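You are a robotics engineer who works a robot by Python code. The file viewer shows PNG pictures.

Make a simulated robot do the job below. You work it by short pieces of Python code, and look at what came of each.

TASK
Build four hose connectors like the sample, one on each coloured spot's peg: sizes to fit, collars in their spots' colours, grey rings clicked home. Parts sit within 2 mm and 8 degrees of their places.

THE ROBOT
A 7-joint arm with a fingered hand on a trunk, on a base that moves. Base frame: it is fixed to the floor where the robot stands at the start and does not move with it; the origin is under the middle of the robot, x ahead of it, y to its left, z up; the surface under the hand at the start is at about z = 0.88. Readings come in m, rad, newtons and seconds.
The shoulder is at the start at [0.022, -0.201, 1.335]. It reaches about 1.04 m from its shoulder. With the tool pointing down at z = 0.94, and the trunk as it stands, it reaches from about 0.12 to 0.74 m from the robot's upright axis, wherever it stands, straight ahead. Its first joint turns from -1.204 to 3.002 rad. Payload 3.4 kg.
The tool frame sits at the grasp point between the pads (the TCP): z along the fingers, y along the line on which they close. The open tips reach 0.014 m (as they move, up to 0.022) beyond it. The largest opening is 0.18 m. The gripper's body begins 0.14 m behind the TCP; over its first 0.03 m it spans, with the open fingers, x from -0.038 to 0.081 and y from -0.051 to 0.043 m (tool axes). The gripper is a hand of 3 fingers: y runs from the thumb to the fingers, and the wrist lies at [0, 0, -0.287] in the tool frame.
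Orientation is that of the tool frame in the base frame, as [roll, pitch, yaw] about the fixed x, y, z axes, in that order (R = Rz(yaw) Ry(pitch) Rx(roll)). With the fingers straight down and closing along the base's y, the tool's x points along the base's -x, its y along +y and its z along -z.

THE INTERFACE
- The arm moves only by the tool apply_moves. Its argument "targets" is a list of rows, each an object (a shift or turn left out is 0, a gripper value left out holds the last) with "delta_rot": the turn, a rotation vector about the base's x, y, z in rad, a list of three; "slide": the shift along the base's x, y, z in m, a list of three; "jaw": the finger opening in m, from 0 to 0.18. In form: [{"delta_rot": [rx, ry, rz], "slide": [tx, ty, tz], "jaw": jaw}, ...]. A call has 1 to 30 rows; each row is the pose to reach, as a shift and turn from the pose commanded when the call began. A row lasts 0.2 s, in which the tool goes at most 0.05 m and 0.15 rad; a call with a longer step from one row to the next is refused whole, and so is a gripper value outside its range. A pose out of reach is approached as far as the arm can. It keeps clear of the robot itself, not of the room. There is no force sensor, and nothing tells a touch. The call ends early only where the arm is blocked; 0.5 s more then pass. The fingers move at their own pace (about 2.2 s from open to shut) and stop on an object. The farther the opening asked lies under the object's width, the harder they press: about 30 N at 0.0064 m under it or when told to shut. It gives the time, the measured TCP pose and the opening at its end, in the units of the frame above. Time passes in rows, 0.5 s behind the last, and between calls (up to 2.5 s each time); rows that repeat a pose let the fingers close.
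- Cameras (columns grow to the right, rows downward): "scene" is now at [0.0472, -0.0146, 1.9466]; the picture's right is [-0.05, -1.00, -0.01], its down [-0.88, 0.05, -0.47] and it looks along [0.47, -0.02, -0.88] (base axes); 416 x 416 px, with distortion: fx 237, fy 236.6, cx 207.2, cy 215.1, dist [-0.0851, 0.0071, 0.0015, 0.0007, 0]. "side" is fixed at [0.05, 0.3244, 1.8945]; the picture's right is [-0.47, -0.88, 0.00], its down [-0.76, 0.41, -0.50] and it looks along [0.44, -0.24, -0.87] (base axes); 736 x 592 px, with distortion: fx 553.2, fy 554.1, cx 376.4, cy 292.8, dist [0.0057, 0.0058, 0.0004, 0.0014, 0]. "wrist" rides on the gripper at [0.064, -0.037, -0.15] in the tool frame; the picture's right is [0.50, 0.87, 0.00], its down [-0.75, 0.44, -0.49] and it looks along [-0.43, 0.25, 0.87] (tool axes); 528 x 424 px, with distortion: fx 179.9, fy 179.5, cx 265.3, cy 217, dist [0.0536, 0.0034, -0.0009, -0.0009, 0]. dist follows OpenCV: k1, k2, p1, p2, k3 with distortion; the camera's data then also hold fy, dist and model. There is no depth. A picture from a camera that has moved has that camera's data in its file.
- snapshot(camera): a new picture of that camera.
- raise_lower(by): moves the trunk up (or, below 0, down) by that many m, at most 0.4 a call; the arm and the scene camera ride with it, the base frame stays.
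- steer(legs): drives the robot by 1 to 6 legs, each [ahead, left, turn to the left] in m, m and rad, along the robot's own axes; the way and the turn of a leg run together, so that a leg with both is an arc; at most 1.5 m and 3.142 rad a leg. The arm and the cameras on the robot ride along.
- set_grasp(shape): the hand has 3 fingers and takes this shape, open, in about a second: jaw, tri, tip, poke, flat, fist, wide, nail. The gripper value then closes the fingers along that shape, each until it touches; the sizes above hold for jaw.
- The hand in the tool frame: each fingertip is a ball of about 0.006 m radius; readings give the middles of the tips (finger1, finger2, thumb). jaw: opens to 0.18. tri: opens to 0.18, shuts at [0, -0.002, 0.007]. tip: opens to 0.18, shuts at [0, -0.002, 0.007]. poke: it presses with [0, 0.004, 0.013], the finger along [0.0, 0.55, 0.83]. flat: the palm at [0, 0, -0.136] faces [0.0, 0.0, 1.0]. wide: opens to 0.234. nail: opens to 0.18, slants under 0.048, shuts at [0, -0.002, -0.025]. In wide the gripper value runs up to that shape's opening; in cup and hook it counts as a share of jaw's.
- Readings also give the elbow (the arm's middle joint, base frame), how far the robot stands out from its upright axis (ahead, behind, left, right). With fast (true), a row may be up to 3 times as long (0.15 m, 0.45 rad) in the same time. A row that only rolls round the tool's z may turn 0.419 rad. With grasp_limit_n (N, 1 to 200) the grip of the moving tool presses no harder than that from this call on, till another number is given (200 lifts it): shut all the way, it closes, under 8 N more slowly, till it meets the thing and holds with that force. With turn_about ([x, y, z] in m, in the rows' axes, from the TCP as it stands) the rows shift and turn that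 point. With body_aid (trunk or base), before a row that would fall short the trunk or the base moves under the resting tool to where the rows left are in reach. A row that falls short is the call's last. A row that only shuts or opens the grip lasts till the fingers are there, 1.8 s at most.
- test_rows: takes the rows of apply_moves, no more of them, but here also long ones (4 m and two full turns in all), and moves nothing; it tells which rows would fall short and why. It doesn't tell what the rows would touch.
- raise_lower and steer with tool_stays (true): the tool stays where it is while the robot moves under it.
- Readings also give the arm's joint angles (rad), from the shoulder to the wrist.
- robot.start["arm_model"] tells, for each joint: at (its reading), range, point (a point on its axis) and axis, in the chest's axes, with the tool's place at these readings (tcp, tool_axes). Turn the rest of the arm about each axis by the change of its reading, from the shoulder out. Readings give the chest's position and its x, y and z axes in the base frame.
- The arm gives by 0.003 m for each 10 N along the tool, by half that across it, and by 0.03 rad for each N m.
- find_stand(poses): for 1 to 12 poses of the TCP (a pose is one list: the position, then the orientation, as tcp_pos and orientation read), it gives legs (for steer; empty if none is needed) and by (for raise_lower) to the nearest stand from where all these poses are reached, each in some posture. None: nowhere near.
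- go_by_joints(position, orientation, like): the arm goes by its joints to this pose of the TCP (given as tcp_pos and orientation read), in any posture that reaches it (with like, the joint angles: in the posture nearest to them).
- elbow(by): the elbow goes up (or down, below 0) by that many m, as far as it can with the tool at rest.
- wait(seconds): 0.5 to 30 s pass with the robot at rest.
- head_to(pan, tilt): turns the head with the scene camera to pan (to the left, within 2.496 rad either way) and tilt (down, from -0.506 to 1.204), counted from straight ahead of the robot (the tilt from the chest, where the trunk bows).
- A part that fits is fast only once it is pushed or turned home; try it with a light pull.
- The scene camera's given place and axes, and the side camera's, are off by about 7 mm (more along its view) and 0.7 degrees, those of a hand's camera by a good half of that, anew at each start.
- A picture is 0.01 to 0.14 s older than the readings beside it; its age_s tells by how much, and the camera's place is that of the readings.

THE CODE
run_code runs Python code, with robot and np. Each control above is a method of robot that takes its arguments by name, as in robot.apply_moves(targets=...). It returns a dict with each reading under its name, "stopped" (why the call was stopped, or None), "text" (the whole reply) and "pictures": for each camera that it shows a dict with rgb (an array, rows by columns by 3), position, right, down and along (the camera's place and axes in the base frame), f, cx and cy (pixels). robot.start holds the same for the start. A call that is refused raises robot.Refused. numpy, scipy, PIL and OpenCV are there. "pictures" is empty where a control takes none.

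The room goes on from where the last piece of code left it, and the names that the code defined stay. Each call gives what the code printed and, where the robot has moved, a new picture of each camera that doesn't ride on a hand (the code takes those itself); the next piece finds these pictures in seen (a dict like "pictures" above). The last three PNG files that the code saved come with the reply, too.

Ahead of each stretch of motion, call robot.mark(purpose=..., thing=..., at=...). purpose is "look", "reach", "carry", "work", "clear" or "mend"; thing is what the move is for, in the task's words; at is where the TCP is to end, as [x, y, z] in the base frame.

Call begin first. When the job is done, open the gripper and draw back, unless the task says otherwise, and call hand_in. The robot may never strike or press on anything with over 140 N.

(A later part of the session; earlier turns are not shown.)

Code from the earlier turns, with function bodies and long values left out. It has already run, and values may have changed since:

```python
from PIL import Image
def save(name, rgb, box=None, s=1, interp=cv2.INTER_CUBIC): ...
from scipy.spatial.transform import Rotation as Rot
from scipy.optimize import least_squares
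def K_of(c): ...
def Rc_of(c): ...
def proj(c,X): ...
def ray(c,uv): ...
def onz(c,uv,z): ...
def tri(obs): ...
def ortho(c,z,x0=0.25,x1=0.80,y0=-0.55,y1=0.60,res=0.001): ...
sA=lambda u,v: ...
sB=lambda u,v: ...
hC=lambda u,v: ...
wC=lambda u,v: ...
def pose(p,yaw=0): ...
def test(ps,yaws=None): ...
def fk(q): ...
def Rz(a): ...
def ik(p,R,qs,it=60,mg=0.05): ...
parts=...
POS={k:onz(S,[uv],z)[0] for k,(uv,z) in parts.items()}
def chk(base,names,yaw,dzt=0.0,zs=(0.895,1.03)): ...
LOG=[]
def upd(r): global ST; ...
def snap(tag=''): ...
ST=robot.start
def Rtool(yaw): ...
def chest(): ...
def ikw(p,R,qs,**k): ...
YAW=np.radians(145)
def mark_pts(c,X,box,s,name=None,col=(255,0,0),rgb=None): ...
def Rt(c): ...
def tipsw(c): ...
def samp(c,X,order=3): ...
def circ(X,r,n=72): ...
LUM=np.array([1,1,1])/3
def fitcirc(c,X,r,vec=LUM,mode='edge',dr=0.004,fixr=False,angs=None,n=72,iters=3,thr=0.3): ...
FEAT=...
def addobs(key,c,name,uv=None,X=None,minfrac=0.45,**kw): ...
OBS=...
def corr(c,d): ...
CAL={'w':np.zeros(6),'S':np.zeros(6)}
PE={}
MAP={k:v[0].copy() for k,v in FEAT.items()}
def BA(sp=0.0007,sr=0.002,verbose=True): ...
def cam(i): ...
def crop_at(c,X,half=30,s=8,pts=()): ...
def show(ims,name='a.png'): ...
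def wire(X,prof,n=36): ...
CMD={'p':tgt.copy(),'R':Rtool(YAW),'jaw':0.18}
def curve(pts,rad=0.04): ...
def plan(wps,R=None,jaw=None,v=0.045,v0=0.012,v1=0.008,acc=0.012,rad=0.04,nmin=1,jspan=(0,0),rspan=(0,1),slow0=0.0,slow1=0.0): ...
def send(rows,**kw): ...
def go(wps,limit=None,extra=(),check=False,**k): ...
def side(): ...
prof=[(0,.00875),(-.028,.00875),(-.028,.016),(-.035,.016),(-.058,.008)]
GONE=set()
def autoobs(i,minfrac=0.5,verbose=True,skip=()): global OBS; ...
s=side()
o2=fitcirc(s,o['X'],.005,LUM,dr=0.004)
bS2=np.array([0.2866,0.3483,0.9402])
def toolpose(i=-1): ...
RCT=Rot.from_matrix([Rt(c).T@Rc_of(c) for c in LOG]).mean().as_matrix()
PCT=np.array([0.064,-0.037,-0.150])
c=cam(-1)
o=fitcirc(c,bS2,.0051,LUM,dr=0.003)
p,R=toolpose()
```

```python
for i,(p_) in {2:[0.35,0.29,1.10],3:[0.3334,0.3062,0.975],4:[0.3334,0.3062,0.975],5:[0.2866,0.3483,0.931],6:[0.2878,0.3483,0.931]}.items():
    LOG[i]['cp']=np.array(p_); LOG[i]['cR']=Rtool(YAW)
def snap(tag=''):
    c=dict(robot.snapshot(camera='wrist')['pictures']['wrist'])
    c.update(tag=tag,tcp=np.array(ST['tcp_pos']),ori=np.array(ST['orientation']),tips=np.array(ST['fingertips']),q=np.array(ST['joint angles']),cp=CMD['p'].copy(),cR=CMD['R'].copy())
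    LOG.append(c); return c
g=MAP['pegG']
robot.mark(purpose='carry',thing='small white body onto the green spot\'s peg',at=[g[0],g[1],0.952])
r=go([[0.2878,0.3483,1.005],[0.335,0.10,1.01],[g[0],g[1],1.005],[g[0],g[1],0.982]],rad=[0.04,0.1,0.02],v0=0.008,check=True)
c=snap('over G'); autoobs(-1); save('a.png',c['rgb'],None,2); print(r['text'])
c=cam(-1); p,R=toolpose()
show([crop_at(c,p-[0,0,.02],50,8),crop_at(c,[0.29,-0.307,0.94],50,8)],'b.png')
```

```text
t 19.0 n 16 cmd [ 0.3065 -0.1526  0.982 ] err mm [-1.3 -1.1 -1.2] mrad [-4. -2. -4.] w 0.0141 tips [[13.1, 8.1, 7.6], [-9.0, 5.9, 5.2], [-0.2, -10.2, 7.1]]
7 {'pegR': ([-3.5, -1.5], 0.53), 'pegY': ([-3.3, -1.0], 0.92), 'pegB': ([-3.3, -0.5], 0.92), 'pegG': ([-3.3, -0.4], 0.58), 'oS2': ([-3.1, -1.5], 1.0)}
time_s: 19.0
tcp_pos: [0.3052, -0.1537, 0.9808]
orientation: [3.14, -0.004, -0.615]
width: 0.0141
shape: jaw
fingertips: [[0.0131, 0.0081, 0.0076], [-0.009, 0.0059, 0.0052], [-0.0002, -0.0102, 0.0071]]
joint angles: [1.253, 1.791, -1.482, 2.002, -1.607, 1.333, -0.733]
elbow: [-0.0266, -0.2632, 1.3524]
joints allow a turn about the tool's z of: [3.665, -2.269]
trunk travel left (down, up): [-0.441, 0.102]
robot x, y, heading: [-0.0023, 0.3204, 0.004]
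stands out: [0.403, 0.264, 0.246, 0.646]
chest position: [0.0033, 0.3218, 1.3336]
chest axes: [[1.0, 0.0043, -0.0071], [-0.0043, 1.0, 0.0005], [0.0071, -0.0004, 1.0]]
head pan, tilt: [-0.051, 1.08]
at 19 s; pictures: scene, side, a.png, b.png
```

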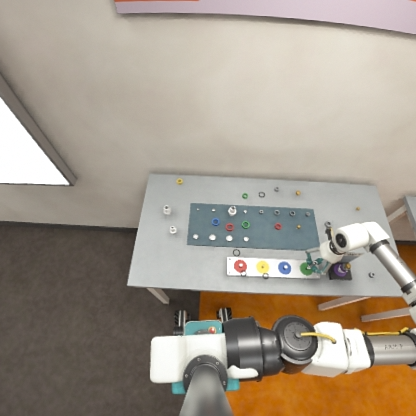

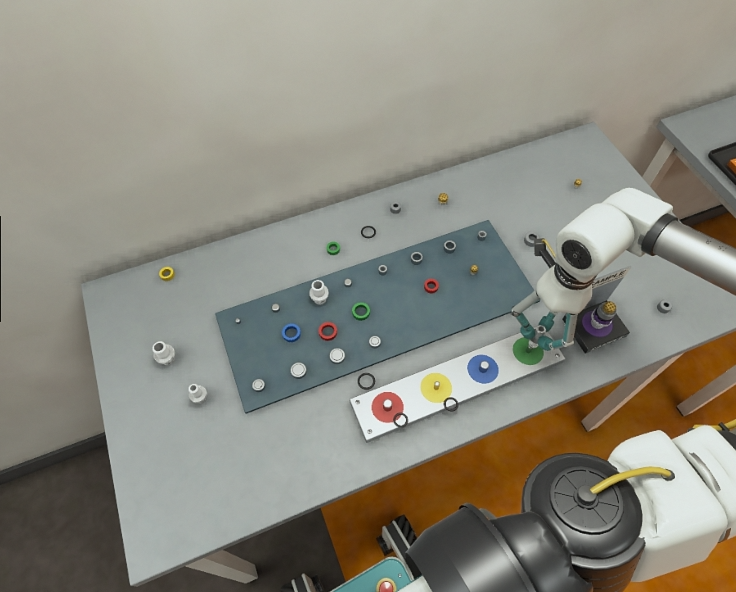

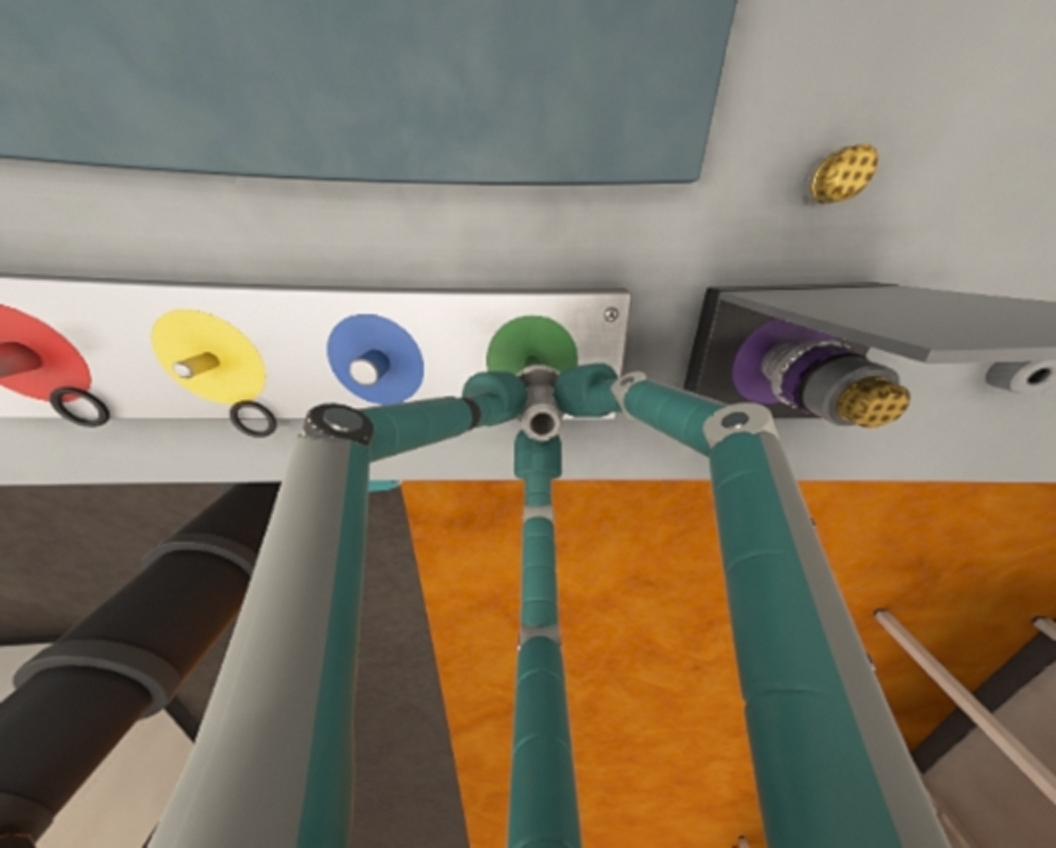

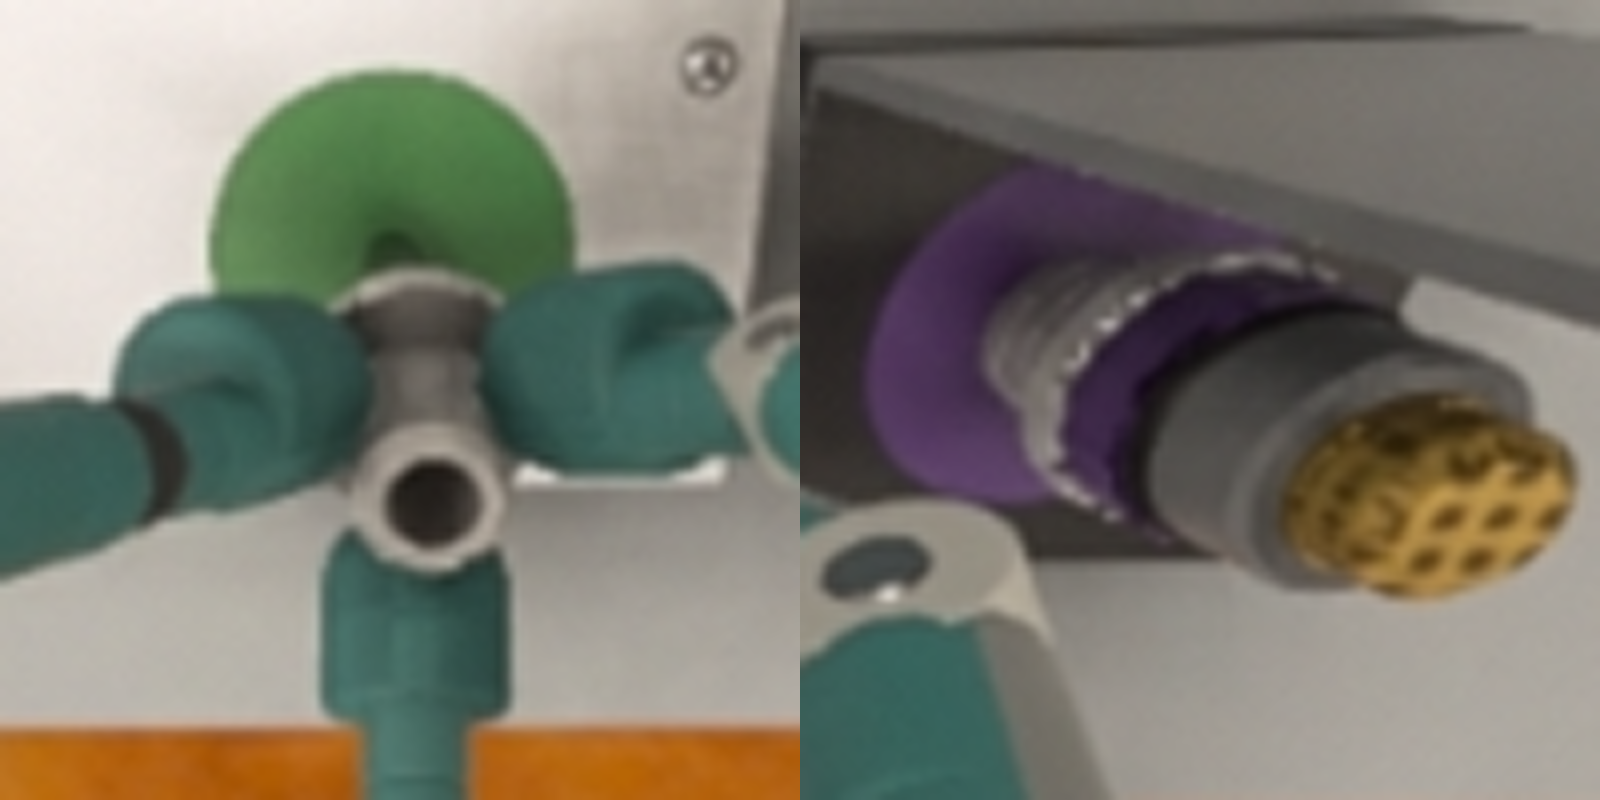

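```python
OBS.append((7,'mNR',np.array(wC(699,180))))
OBS=[o for o in OBS if o[0] not in (5,6)]
BA(sp=0.0015,sr=0.0025,verbose=False); autoobs(7); OBS.append((7,'mNR',np.array(wC(699,180)))); BA(sp=0.0015,sr=0.0025)
def regpose(i):
    c=corr(LOG[i],PE.get(i,np.zeros(6))); R=Rc_of(c)@RCT.T; return c['position']-R@PCT,R
for i in (2,4,7):
    p,R=regpose(i); print(i,'true-cmd',((p-LOG[i]['cp'])*1000).round(1),(Rot.from_matrix(R@LOG[i]['cR'].T).as_rotvec()*1000).round(1),'read-cmd',((LOG[i]['tcp']-LOG[i]['cp'])*1000).round(1),'camread-cmd',((toolpose(i)[0]-LOG[i]['cp'])*1000).round(1))
s=side(); s7=s; g=MAP['pegG']
show([crop_at(s,g+[0,0,.05],30,14,wire(g,[(0,.03),(0,.0043),(0.021,.0043)],24)),crop_at(cam(7),g+[0,0,.06],30,14,wire(g,[(0,.03),(0,.0043),(0.021,.0043)],24))])
```

```text
7 {'pegR': ([-0.1, 0.1], 0.51), 'pegY': ([0.0, 0.0], 0.92), 'pegB': ([0.1, 0.1], 0.92), 'pegG': ([0.0, 0.1], 0.58), 'oS1': ([-0.2, -0.5], 1.0), 'oS2': ([0.1, -0.2], 1.0)}
wrist [-1.  -0.8  0.4  5.5 -1.8  4.1] sd [1.  1.7 2.5 2.3 2.  2.9] side [-0.1  1.  -5.3  4.5  1.  -6.7]
0 [ 0.3 -0.8  0.3  1.8 -0.7 -0.3] rms 0.51 6
1 [-0.4  0.4  0.2  0.2  0.3  0.1] rms 0.45 12
2 [ 0.8  0.4 -0.  -0.8  1.4 -0.9] rms 0.29 9
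4 [-0.5  0.8 -0.1  0.3 -0.   2.5] rms 0.68 6
7 [-0.4 -1.1 -0.4 -0.1 -1.5 -0.2] rms 0.54 7
S [0. 0. 0. 0. 0. 0.] rms 0.5 16
disc0 [0.4895 0.3426 0.8989] [1.6 1.7 3.2]
disc1 [0.4817 0.2628 0.8989] [1.4 1.4 3.2]
disc2 [0.474  0.183  0.8989] [1.2 1.2 3.2]
disc3 [0.4663 0.1033 0.8989] [1.1 1.1 3.2]
mFL [0.6795 0.3633 0.8884] [2.5 2.2 3.4]
mFR [ 0.6188 -0.2722  0.8883] [1.9 1.7 3.4]
mNL [0.4539 0.3849 0.8884] [1.7 1.8 3.4]
mNR [ 0.3925 -0.2506  0.8883] [1.1 1.2 3.4]
oL1 [ 0.7219 -0.0148  0.883 ] [1.8 1.5 3.3]
oL2 [0.4047 0.1546 0.883 ] [1.1 1.1 3.3]
oS1 [0.3013 0.1367 0.9034] [1.1 1.  3.2]
oS2 [0.2837 0.0394 0.9034] [0.9 0.9 3.2]
pegB [ 0.3154 -0.0531  0.9021] [0.9 0.8 3.2]
pegG [ 0.3057 -0.1526  0.9021] [1.  0.9 3.2]
pegR [0.3348 0.146  0.9021] [1.1 1.1 3.2]
pegY [0.3251 0.0465 0.9021] [0.9 0.9 3.2]
2 true-cmd [-0.5  0.9  0.8] [0.1 5.3 2. ] read-cmd [ 0.1 -0.4 -0.4] camread-cmd [0.1 1.9 0.5]
4 true-cmd [0.  1.  0.5] [-0.9  3.8  1. ] read-cmd [1.3 0.8 0.8] camread-cmd [0.6 0.5 0.1]
7 true-cmd [-2.  -0.5 -1.1] [-3.6 -3.  -6.2] read-cmd [-1.3 -1.1 -1.2] camread-cmd [-3.2 -1.1 -0.9]
at 19 s; pictures: a.png
```

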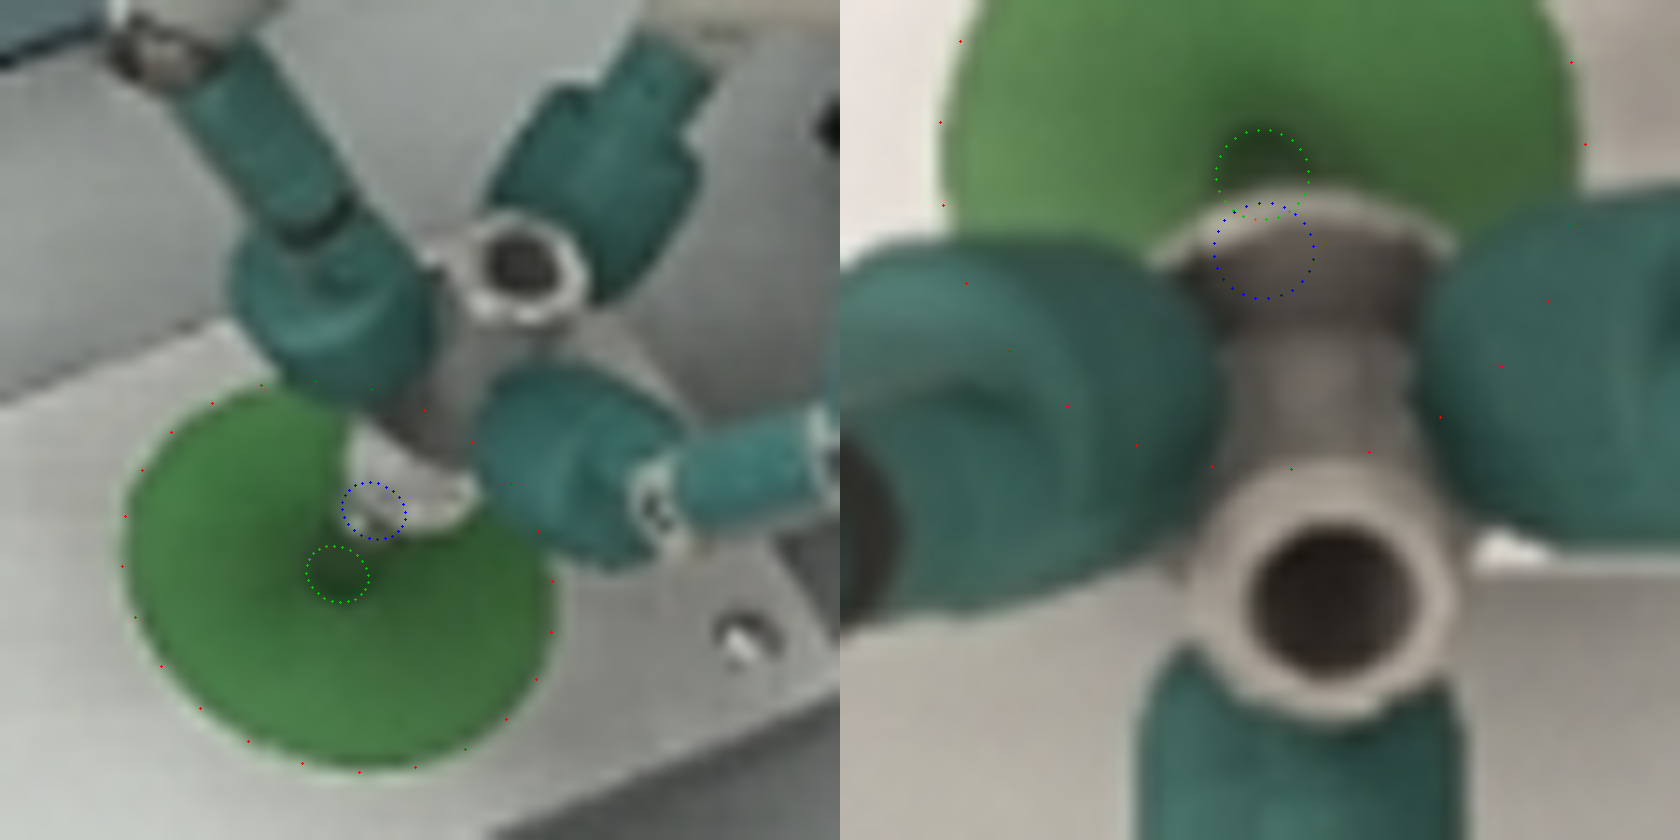

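```python
def register(i,verbose=True,sp=0.0015,sr=0.003,extra=(),skip=(),it=2,dr=0.004):
    """pose of picture i from the edges of mapped circles"""
    if i<0: i+=len(LOG)
    PE.setdefault(i,np.zeros(6))
    for k_ in range(it):
        c=cam(i); E=[]; used={}
        fe=[(k,MAP[k],FEAT[k][1]+(0.0003 if k.startswith('peg') else 0.0),FEAT[k][2],FEAT[k][3]) for k in FEAT if FEAT[k][3] and k not in GONE and k not in skip]+list(extra)
        for k,X,r_,vec,mode in fe:
            if ((X-c['position'])@c['along'])/np.linalg.norm(X-c['position'])<0.4: continue
            u,v=proj(c,X)[0]
            if not(-15<u<543 and -15<v<439): continue
            o=fitcirc(c,X,r_,vec,mode,dr=dr if k_==0 else 0.002,fixr=(mode=='edge' and k.startswith('peg')))
            if o and o['frac']>=0.35 and abs(o['r']-r_)<0.0009 and np.linalg.norm(o['X']-X)<(0.007 if k_==0 else 0.002):
                d=np.linalg.norm(o['pts'][:,:2]-o['X'][:2],axis=1)-o['r']; pix=np.linalg.norm(X-c['position'])/c['f']
                P=o['pts'][np.abs(d)<0.5*pix]
                E.append((X,o['r'] if o['frac']>0.8 else r_,ray(c,proj(c,P))@Rc_of(c),pix)); used[k]=round(float(o['frac']),2)
        if not E: 
            if verbose: print('reg',i,'no features')
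            return 0
        def f(d):
            cc=corr(corr(LOG[i],d),CAL['w']); R=Rc_of(cc); out=[d/([sp]*3+[sr]*3)]
            for X,r_,D,pix in E:
                dd=D@R.T; P=cc['position']+dd*((X[2]-cc['position'][2])/dd[:,2])[:,None]
                out.append((np.linalg.norm(P[:,:2]-X[:2],axis=1)-r_)/pix/0.6)
            return np.concatenate(out)
        o=least_squares(f,PE[i],x_scale=0.001,loss='soft_l1',f_scale=1.5); PE[i]=o.x
    if verbose:
        p,R=regpose(i); sd=np.sqrt(np.diag(np.linalg.inv(o.jac.T@o.jac)))
        print('reg',i,used,'rms px %.2f'%(0.6*np.sqrt(np.mean(o.fun[6:]**2))),'true-cmd',((p-LOG[i]['cp'])*1000).round(1),(Rot.from_matrix(R@LOG[i]['cR'].T).as_rotvec()*1000).round(1))
    return len(E)
FEAT['oL1']=(FEAT['oL1'][0],0.0152,LUM,'dark'); FEAT['oL2']=(FEAT['oL2'][0],0.0152,LUM,'dark')
for i in (5,6,7): register(i)
def near_angs(c,X,half=35,n=25):
    a=np.degrees(np.arctan2(*(c['position']-X)[[1,0]])); return a+np.linspace(-half,half,n)
for i in (5,6):
    c=cam(i); o=fitcirc(c,bS2,.0051,LUM,dr=0.003)
    f_=fitcirc(c,o['X']-[0,0,.035],.016,-LUM,dr=0.002,fixr=True,angs=near_angs(c,o['X'],30))
    print(i,o['X'].round(4),o['r'].round(5),o['uv'].round(1),'flange off',((f_['X']-o['X'])*1000).round(1),f_['frac'])
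c=cam(7); o=fitcirc(c,onz(c,[(270.8,211.7)],0.990)[0],.0051,LUM,dr=0.003); o2=fitcirc(s7,o['X'],.0051,LUM,dr=0.004)
T,e=tri([(c,o['uv']),(s7,o2['uv'])]); print('top',T.round(4),e,o['uv'],o['r'],o2['r'])
f_=fitcirc(c,T-[0,0,.035],.016,(1,0,1),dr=0.003,fixr=True,angs=near_angs(c,T,30))
f_=fitcirc(c,T-[0,0,.035],.016,(-1,0,-1),dr=0.003,fixr=True,angs=near_angs(c,T,30)); print('flange off',((f_['X']-T)*1000).round(1),f_['frac'])
show([crop_at(s7,g+[0,0,.05],30,14,wire(T,prof,24)),crop_at(cam(7),g+[0,0,.06],30,14,wire(T,prof,24))])
```

```text
reg 5 {'pegR': 0.5, 'oS1': 0.75} rms px 0.20 true-cmd [-4.   2.2  1.8] [-1.8  6.4  5.6]
reg 6 {'pegR': 0.49, 'oS1': 0.71} rms px 0.18 true-cmd [-3.4  2.1  0.4] [-2.8  7.1  4.6]
reg 7 {'pegR': 0.51, 'pegY': 0.88, 'pegB': 0.69, 'pegG': 0.57, 'oS1': 1.0, 'oS2': 1.0} rms px 0.19 true-cmd [-1.2 -0.6 -0.2] [-6.  -0.8 -4. ]
5 [0.286  0.3493 0.9402] 0.00536 [267.9 208.9] flange off [ -0.4   1.5 -35. ] 0.6
6 [0.2851 0.3472 0.9402] 0.00533 [270.3 212.2] flange off [ -0.1   0.5 -35. ] 1.0
top [ 0.3071 -0.1567  0.9917] [array([0., 0.]), array([-0.,  0.])] [270.68731778 211.56662302] 0.005384559246335313 0.0049538666797452405
flange off [ -0.7   0.9 -35. ] 1.0
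at 19 s; pictures: a.png
```

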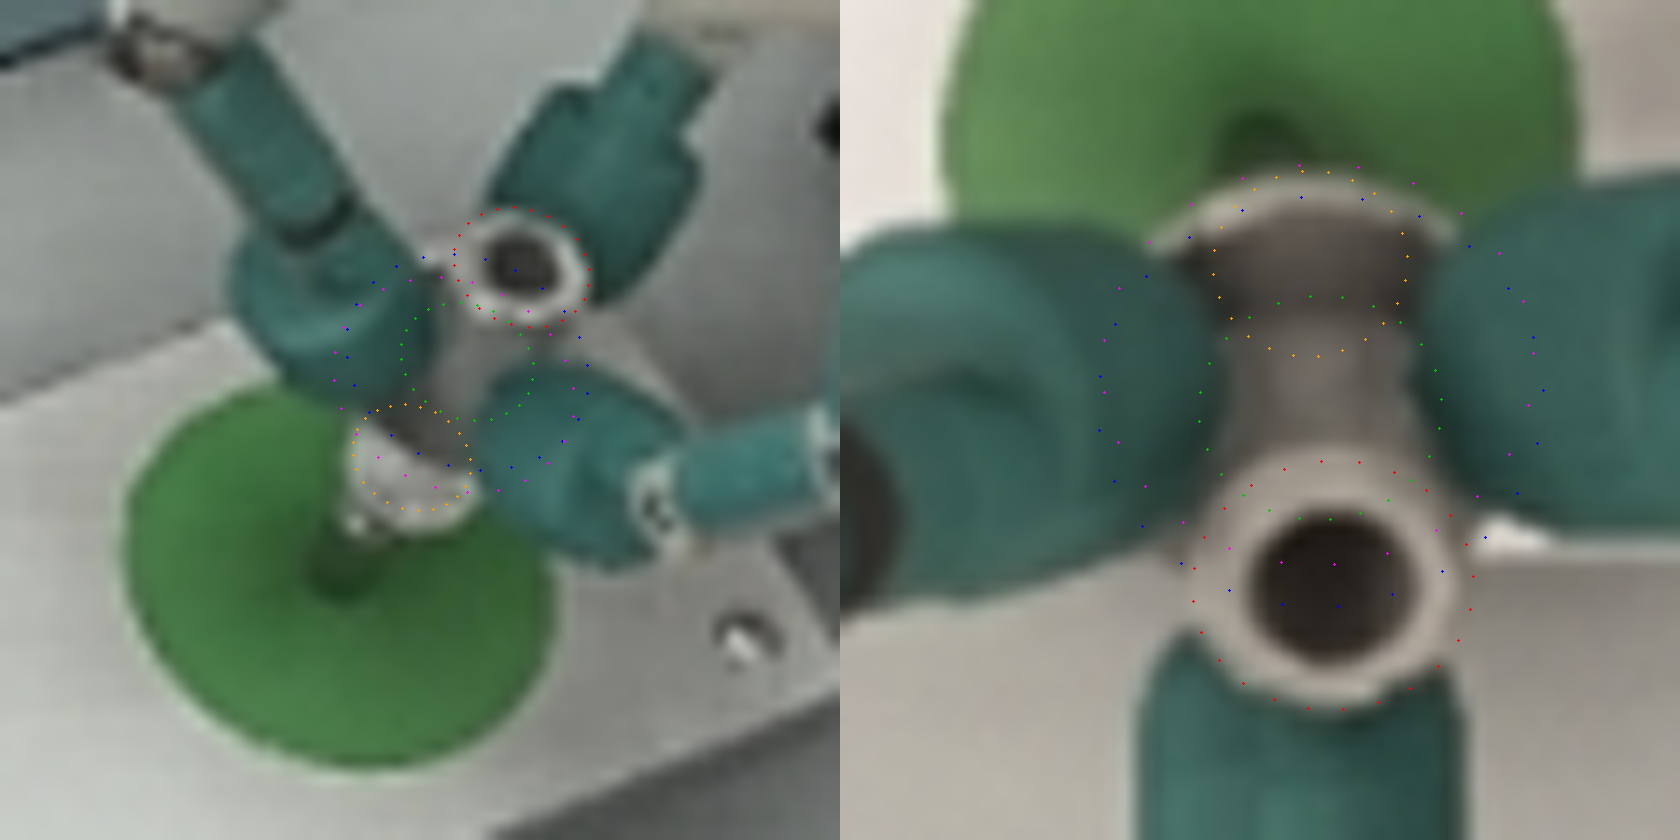

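```python
Rfix=Rot.from_rotvec([-0.015,-0.019,0]).as_matrix()
r=go([CMD['p']+[0.0002-0.0009,0.0029+0.0007,-0.0085]],R=Rfix@CMD['R'],nmin=2)
c=snap('tip G'); register(-1); c=cam(-1); s=side()
def heldbody(c,s,z,rb=0.0051,rf=0.016,vec=(-1,0,-1),uv0=(270,211)):
    o=fitcirc(c,onz(c,[uv0],z)[0],rb,LUM,dr=0.004); T=o['X']; print('wrist top',T.round(4),'uv',o['uv'].round(1),'r',round(o['r'],5))
    if s is not None:
        o2=fitcirc(s,T,rb,LUM,dr=0.003)
        if o2 and o2['frac']>0.8:
            T2,e=tri([(c,o['uv']),(s,o2['uv'])]); print('tri top',T2.round(4),e)
    f_=fitcirc(c,T-[0,0,.035],rf,vec,dr=0.003,fixr=True,angs=near_angs(c,T,30))
    if f_: print('flange off',((f_['X']-T)*1000).round(1),f_['frac'])
    return T
T=heldbody(c,s,0.9917-0.0085)
prof=[(0,.0085),(-.028,.0085),(-.028,.016),(-.035,.016),(-.0585,.009)]
show([crop_at(s,g+[0,0,.05],30,14,wire(T,prof,24)),crop_at(c,g+[0,0,.06],30,14,wire(T,prof,24))])
```

```text
t 19.8 n 2 cmd [ 0.3058 -0.149   0.9735] err mm [ 0.1 -0.8 -0.6] mrad [ 1. -0. -1.] w 0.014 tips [[13.1, 8.1, 7.6], [-9.0, 5.9, 5.2], [-0.2, -10.2, 7.1]]
reg 8 {'pegR': 0.44, 'pegY': 0.9, 'pegB': 0.65, 'pegG': 0.5, 'oS1': 1.0, 'oS2': 1.0} rms px 0.18 true-cmd [-0.  -0.2  0.1] [-0.6  2.6 -3.9]
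wrist top [ 0.3071 -0.1525  0.9832] uv [270.7 211.6] r 0.00531
tri top [ 0.3072 -0.1525  0.9832] [array([-0., -0.]), array([ 0., -0.])]
flange off [ -0.2   0.5 -35. ] 1.0
at 20 s; pictures: scene, side, a.png
```

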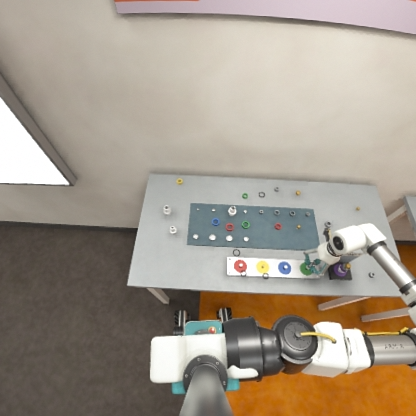

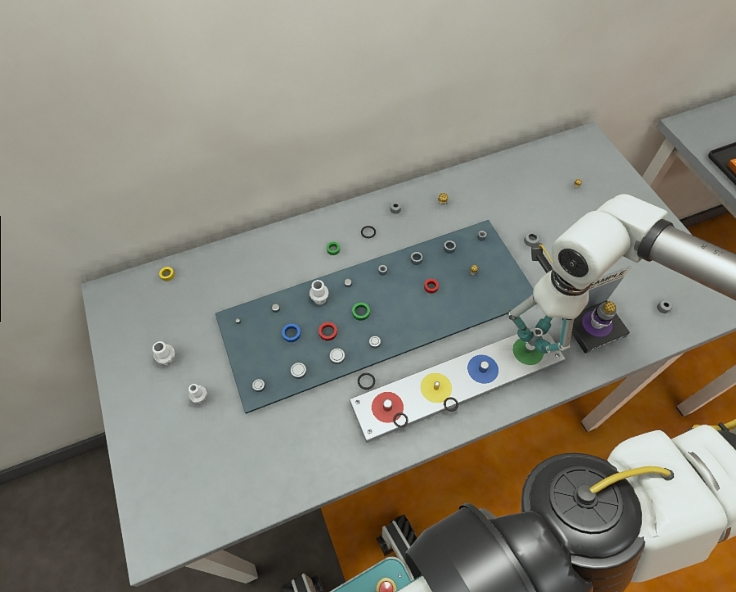

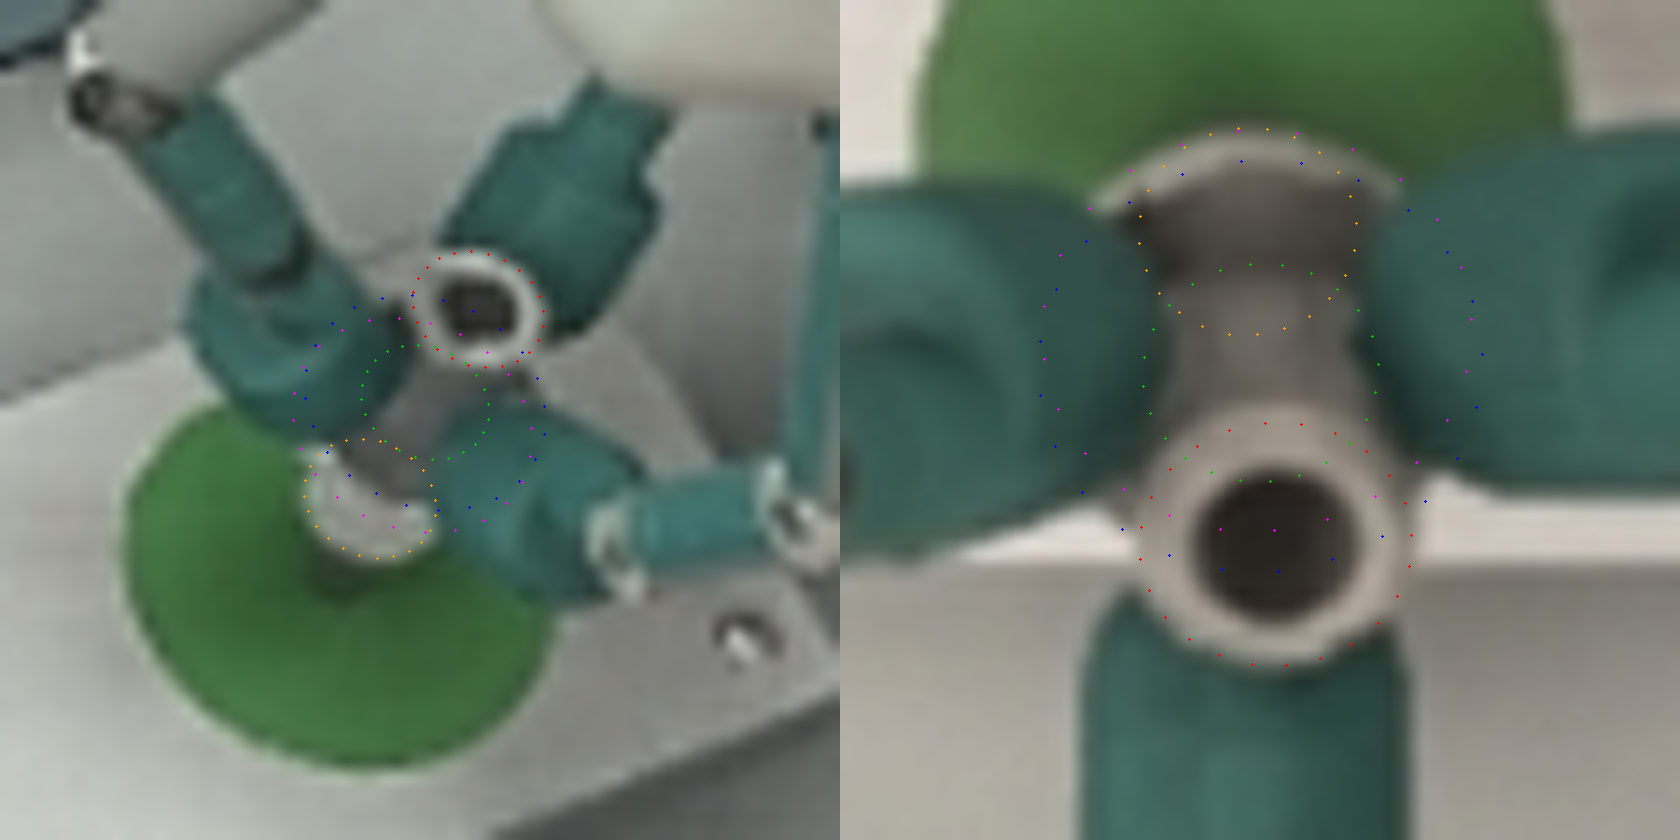

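```python
r=send([{'slide':[-0.001,-0.0003,-0.001]},{'slide':[-0.001,-0.0003,-0.005]},{'slide':[-0.001,-0.0003,-0.009]}])
c=snap('in G'); register(-1); c=cam(-1); s=side()
T=heldbody(c,s,0.9832-0.009)
```

```text
t 20.9 n 3 cmd [ 0.3048 -0.1493  0.9645] err mm [ 0.3  0.6 -0.2] mrad [ 3. -2. -5.] w 0.014 tips [[13.1, 8.1, 7.6], [-9.0, 5.9, 5.2], [-0.2, -10.2, 7.1]]
reg 9 {'pegR': 0.36, 'pegY': 0.92, 'pegB': 0.62, 'pegG': 0.47, 'oS1': 1.0, 'oS2': 1.0} rms px 0.18 true-cmd [0.  0.4 0.4] [ 0.3  1.2 -4.4]
wrist top [ 0.3058 -0.1521  0.9742] uv [270.4 211.9] r 0.00533
tri top [ 0.3059 -0.1521  0.9745] [array([0.1, 0. ]), array([-0.,  0.])]
flange off [  0.1   0.2 -35. ] 1.0
at 21 s; pictures: scene, side
```

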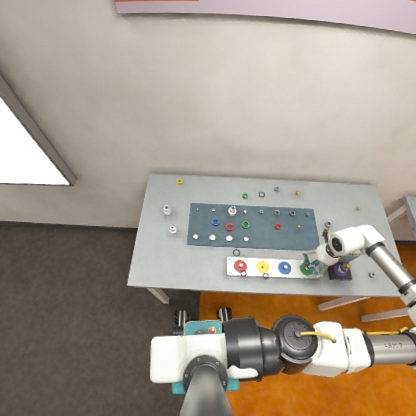

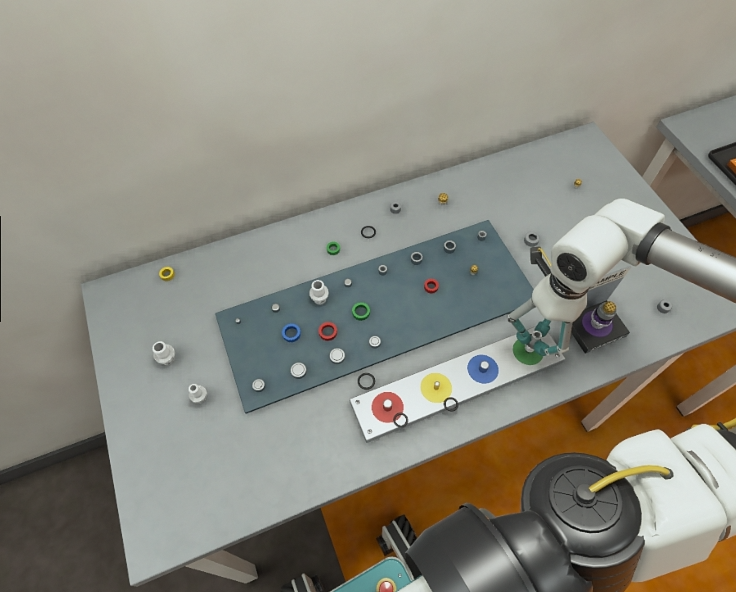

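```python
r=send([{'slide':[0,-0.0002,-0.006]},{'slide':[0,-0.0003,-0.0115]},{'slide':[0,-0.0003,-0.0148]}])
c=snap('seated G'); register(-1); c=cam(-1); s=side()
T=heldbody(c,s,0.9606)
COLV={'colG':(1,-1,1),'colGL':(1,-1,1),'colR':(-1,.5,.5),'colRS':(-1,.5,.5),'colB':(.5,.5,-1),'colY':(-.5,-.5,1)}
ims=[];ims2=[]
for k in ('colG','colY','colB','colR','colRS'):
    X=onz(cam('S'),[parts[k][0]],0.892 if k in('colG','colY') else 0.897)[0]; POS[k]=X
    ro=0.0155 if k in ('colG','colY','colRS') else 0.019
    pr=[(0,ro),(0,ro-0.006),(-0.01,ro)]
    ims.append(crop_at(cam('S'),X,15,10,wire(X,pr,24))); ims2.append(crop_at(cam(1),X,15,10,wire(X,pr,24))); print(k,X.round(4))
Image.fromarray(np.vstack([np.hstack(ims),np.hstack(ims2)])).save('a.png')
```

```text
t 21.8 n 3 cmd [ 0.3048 -0.1496  0.9497] err mm [0.2 0.5 0.6] mrad [ 1.  0. -4.] w 0.014 tips [[13.1, 8.1, 7.6], [-9.0, 5.9, 5.2], [-0.2, -10.2, 7.1]]
reg 10 {'pegY': 0.85, 'pegB': 0.58, 'pegG': 0.44, 'oS1': 0.61, 'oS2': 0.96} rms px 0.18 true-cmd [-0.2  0.5  0.1] [ 0.7  1.4 -4.2]
wrist top [ 0.3061 -0.1522  0.9606] uv [270.5 212. ] r 0.00529
tri top [ 0.3056 -0.1522  0.9595] [array([-0.1, -0. ]), array([ 0., -0.])]
flange off [ -0.1  -0.  -35. ] 1.0
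colG [0.7141 0.0765 0.892 ]
colY [0.8219 0.4225 0.892 ]
colB [0.5636 0.2423 0.897 ]
colR [0.5323 0.1758 0.897 ]
colRS [ 0.5257 -0.0638  0.897 ]
at 22 s; pictures: scene, side, a.png
```

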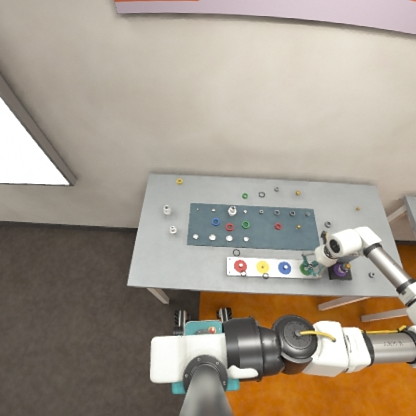

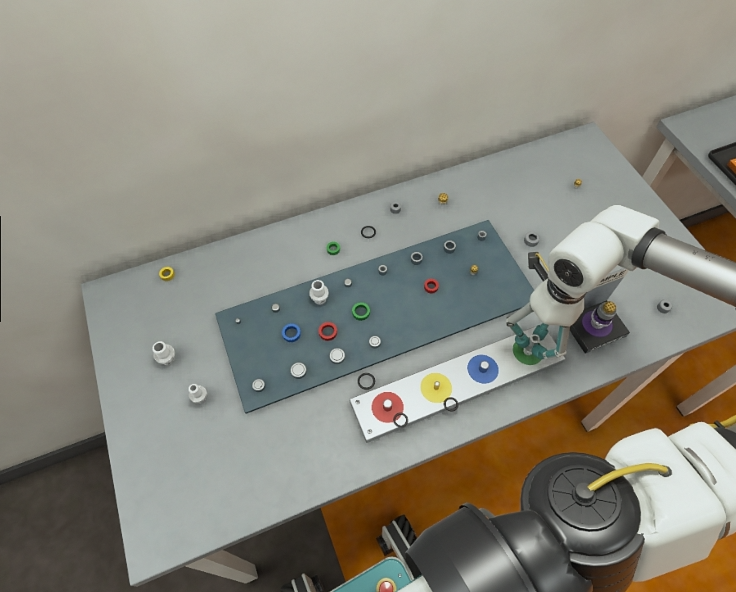

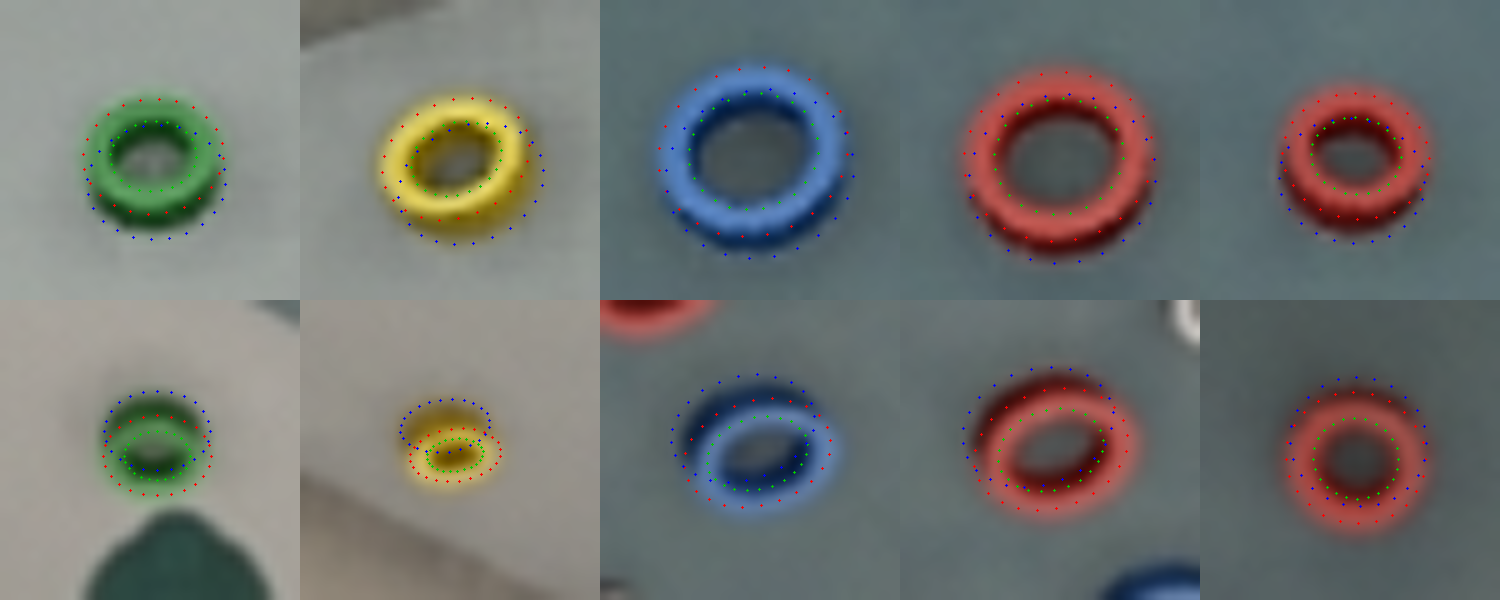

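```python
Hs=dict(seen['scene'])
save('a.png',Hs['rgb'],(0,150,208,260),6)
save('b.png',s['rgb'],(480,120,736,370),4)
print('side floor-wall',onz(cam('S'),[(0,463),(50,450),(100,436),(690,222),(722,212)],0.0).round(3))
print('scene floor-wall',onz(Hs,[(10,223),(70,226),(130,229)],0.0).round(3))
print('table far edge',onz(cam('S'),[(83,283),(330,205),(591,123)],0.881).round(3))
save('c.png',s['rgb'],(0,380,160,500),6)
```

```text
side floor-wall [[ 1.032  1.224  0.   ]
 [ 0.998  1.069  0.   ]
 [ 0.966  0.908 -0.   ]
 [ 0.709 -1.557  0.   ]
 [ 0.685 -1.718  0.   ]]
scene floor-wall [[1.085 2.197 0.   ]
 [1.025 1.558 0.   ]
 [0.968 0.979 0.   ]]
table far edge [[ 0.887  0.589  0.881]
 [ 0.833  0.028  0.881]
 [ 0.762 -0.689  0.881]]
at 22 s; pictures: a.png, b.png, c.png
```

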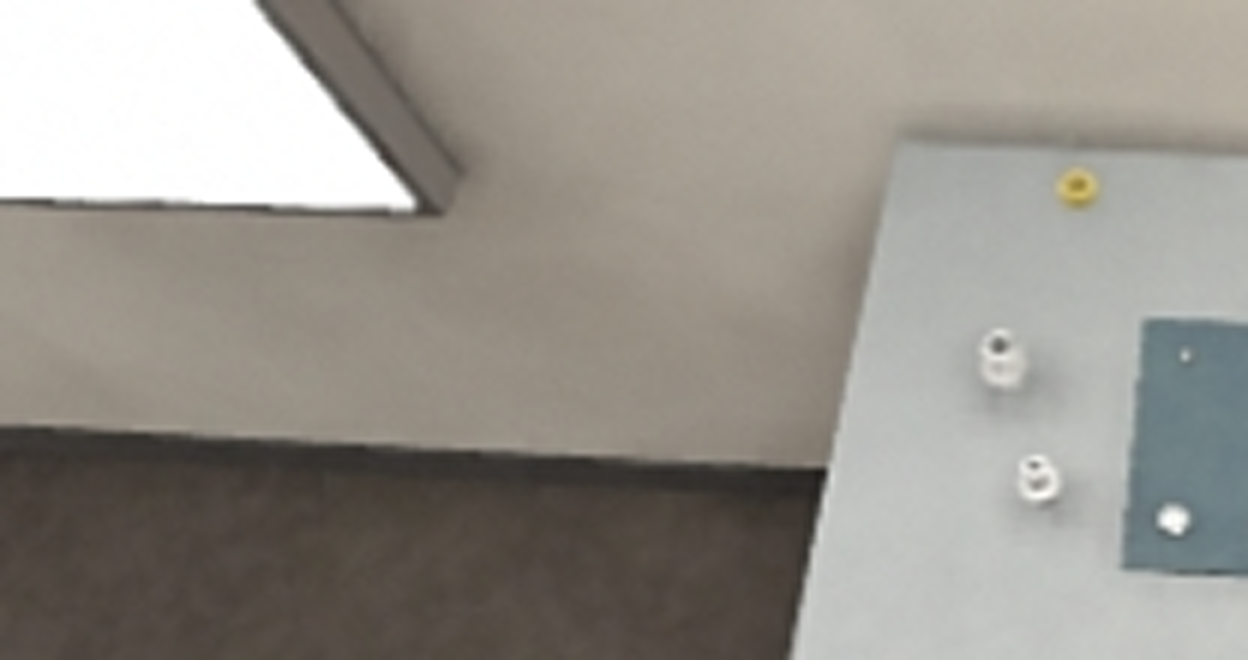

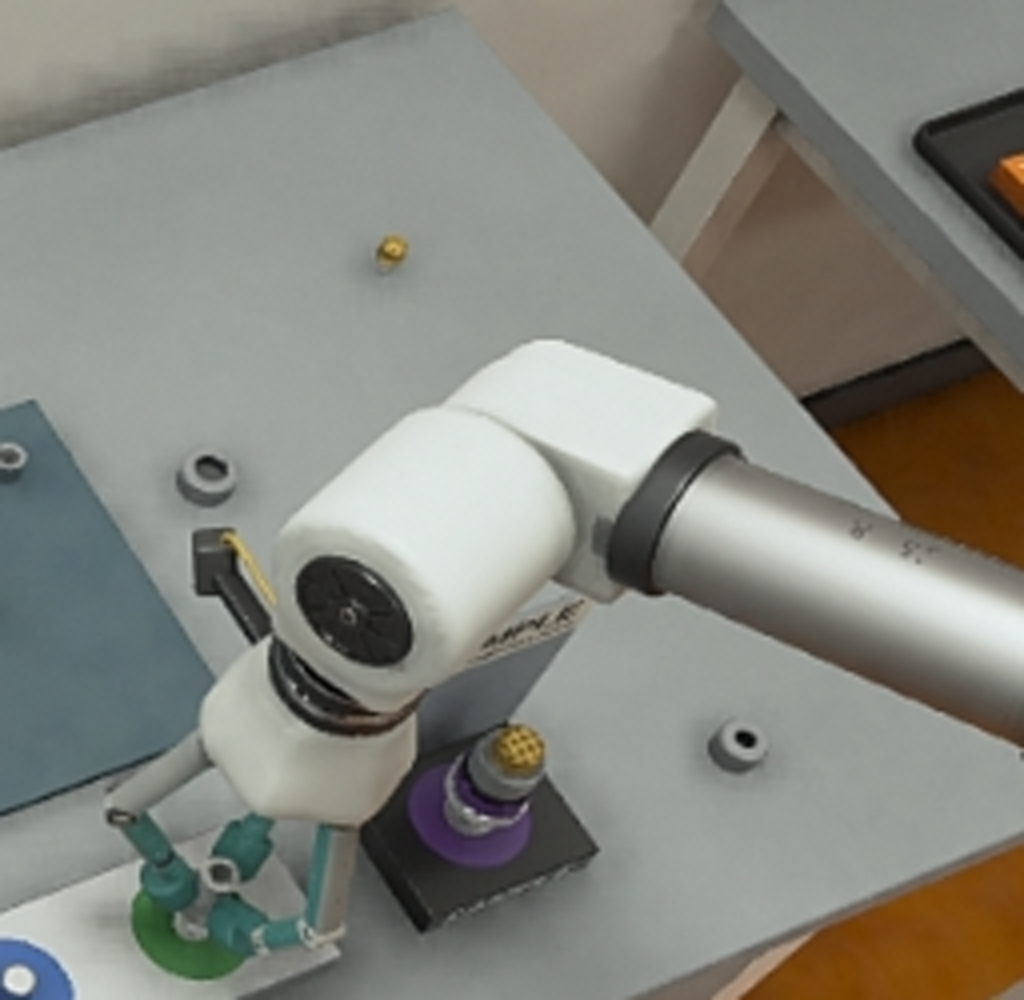

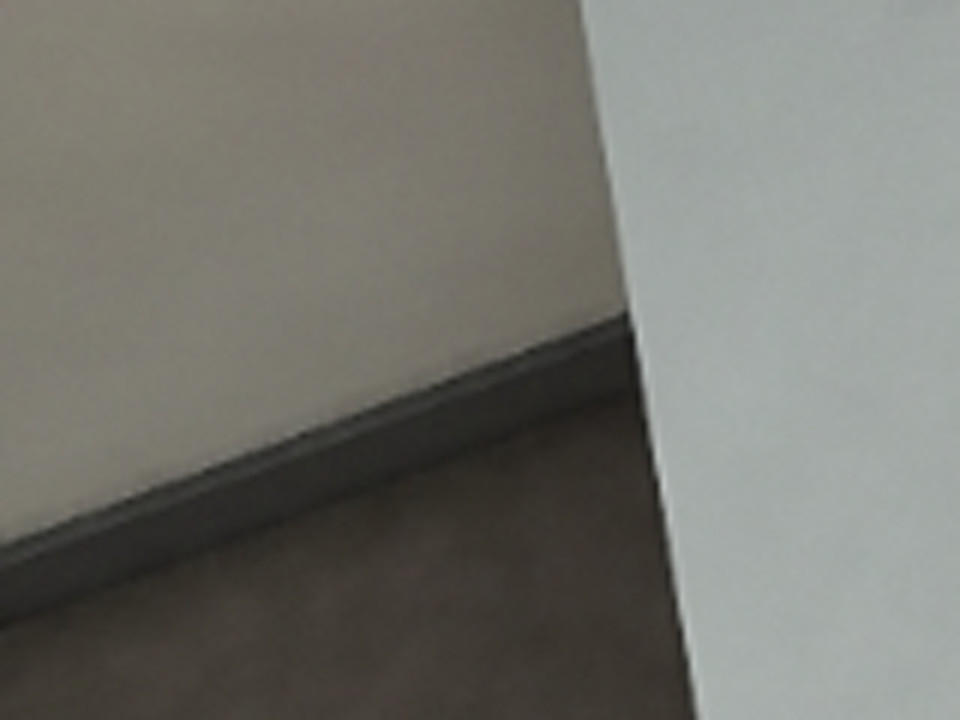

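```python
Wl=onz(cam('S'),[(0,484.5),(106.5,444),(688.7,227),(725,212)],0.0); print(Wl.round(3))
a,b=np.polyfit(Wl[:,1],Wl[:,0],1); print('skirting foot x = %.3f*y+%.3f'%(a,b))
wall=lambda y:a*y+b+0.012
for k in ('colY','colG','oL1','gS1','fL1'): print(k,POS[k].round(3),'to wall',round((wall(POS[k][1])-POS[k][0])*0.995,3))
print(onz(cam('S'),[(530,252)],1.105), toolpose()[0])
```

```text
[[ 0.96   1.236  0.   ]
 [ 0.928  0.895  0.   ]
 [ 0.691 -1.533  0.   ]
 [ 0.679 -1.73  -0.   ]]
skirting foot x = 0.096*y+0.842
colY [0.822 0.423 0.892] to wall 0.072
colG [0.714 0.076 0.892] to wall 0.146
oL1 [ 0.717 -0.012  0.882] to wall 0.135
gS1 [ 0.741 -0.096  0.9  ] to wall 0.103
fL1 [ 0.706 -0.202  0.905] to wall 0.127
[[ 0.40395193 -0.1691644   1.105     ]] [ 0.303488   -0.14871094  0.94938096]
at 22 s; pictures: none, as the robot has not moved
```

```python
def release(jaw,thing,n=1):
    robot.mark(purpose='clear',thing=thing,at=list(CMD['p']+[0,0,0.05]))
    return send([{'jaw':jaw}]*n)
release(0.036,'small white body on the green peg')
c=snap('released G'); register(-1); T=heldbody(cam(-1),side(),0.960)
X=POS['colG']
robot.mark(purpose='reach',thing='small green collar',at=[X[0],X[1],0.895])
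r=go([CMD['p']+[0,0,0.055],[X[0],X[1],1.0],[X[0],X[1],0.922]],R=Rtool(YAW),jaw=0.05,jspan=(0.2,1),rspan=(0.2,0.8),rad=[0.025,0.06],check=True)
c=snap('over colG'); register(-1); save('a.png',c['rgb'],None,2); print(r['text'])
show([crop_at(cam(-1),X,50,10,wire(X,[(0,.015),(0,.0093),(-.01,.015)]))],'b.png')
```

```text
t 23.0 n 1 cmd [ 0.3048 -0.1496  0.9497] err mm [0.2 0.6 0.5] mrad [ 3. -1. -4.] w 0.0363 tips [[21.1, 12.4, 6.2], [-19.8, 12.5, 6.2], [0.1, -23.9, 7.1]]
reg 11 {'pegY': 0.86, 'pegB': 0.57, 'pegG': 0.44, 'oS1': 0.61, 'oS2': 0.94} rms px 0.17 true-cmd [-0.2  0.6  0.4] [-0.2  0.9 -4.9]
wrist top [ 0.3056 -0.1524  0.96  ] uv [270.7 212.2] r 0.00536
tri top [ 0.3056 -0.1522  0.9599] [array([-0.2, -0.1]), array([ 0.1, -0. ])]
flange off [  0.2   0.2 -35. ] 1.0
t 26.6 n 15 cmd [0.7141 0.0765 0.922 ] err mm [0.1 0.9 0.6] mrad [1. 4. 6.] w 0.05 tips [[27.0, 16.2, 7.7], [-27.1, 15.6, 8.0], [0.2, -32.1, 7.4]]
reg 12 {'pegR': 0.53, 'pegY': 0.69, 'pegB': 0.92, 'oL1': 0.47, 'oL2': 0.88, 'disc1': 0.5, 'disc2': 0.89} rms px 0.25 true-cmd [-0.7  0.7  0.3] [-0.8  4.3 -0.1]
time_s: 26.6
tcp_pos: [0.7142, 0.0774, 0.9226]
orientation: [3.14, 0.004, -0.605]
width: 0.05
shape: jaw
fingertips: [[0.027, 0.0162, 0.0077], [-0.0271, 0.0156, 0.008], [0.0002, -0.0321, 0.0074]]
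joint angles: [1.361, 0.48, -1.433, 0.67, -1.716, 1.443, -0.773]
elbow: [0.371, -0.0261, 1.2646]
joints allow a turn about the tool's z of: [3.665, -2.094]
trunk travel left (down, up): [-0.441, 0.102]
robot x, y, heading: [-0.0023, 0.3204, 0.005]
stands out: [0.814, 0.262, 0.246, 0.416]
chest position: [0.0061, 0.3253, 1.3337]
chest axes: [[0.9999, 0.0045, -0.0099], [-0.0045, 1.0, -0.0019], [0.0099, 0.0019, 0.9999]]
head pan, tilt: [-0.051, 1.08]
at 27 s; pictures: scene, side, a.png, b.png
```

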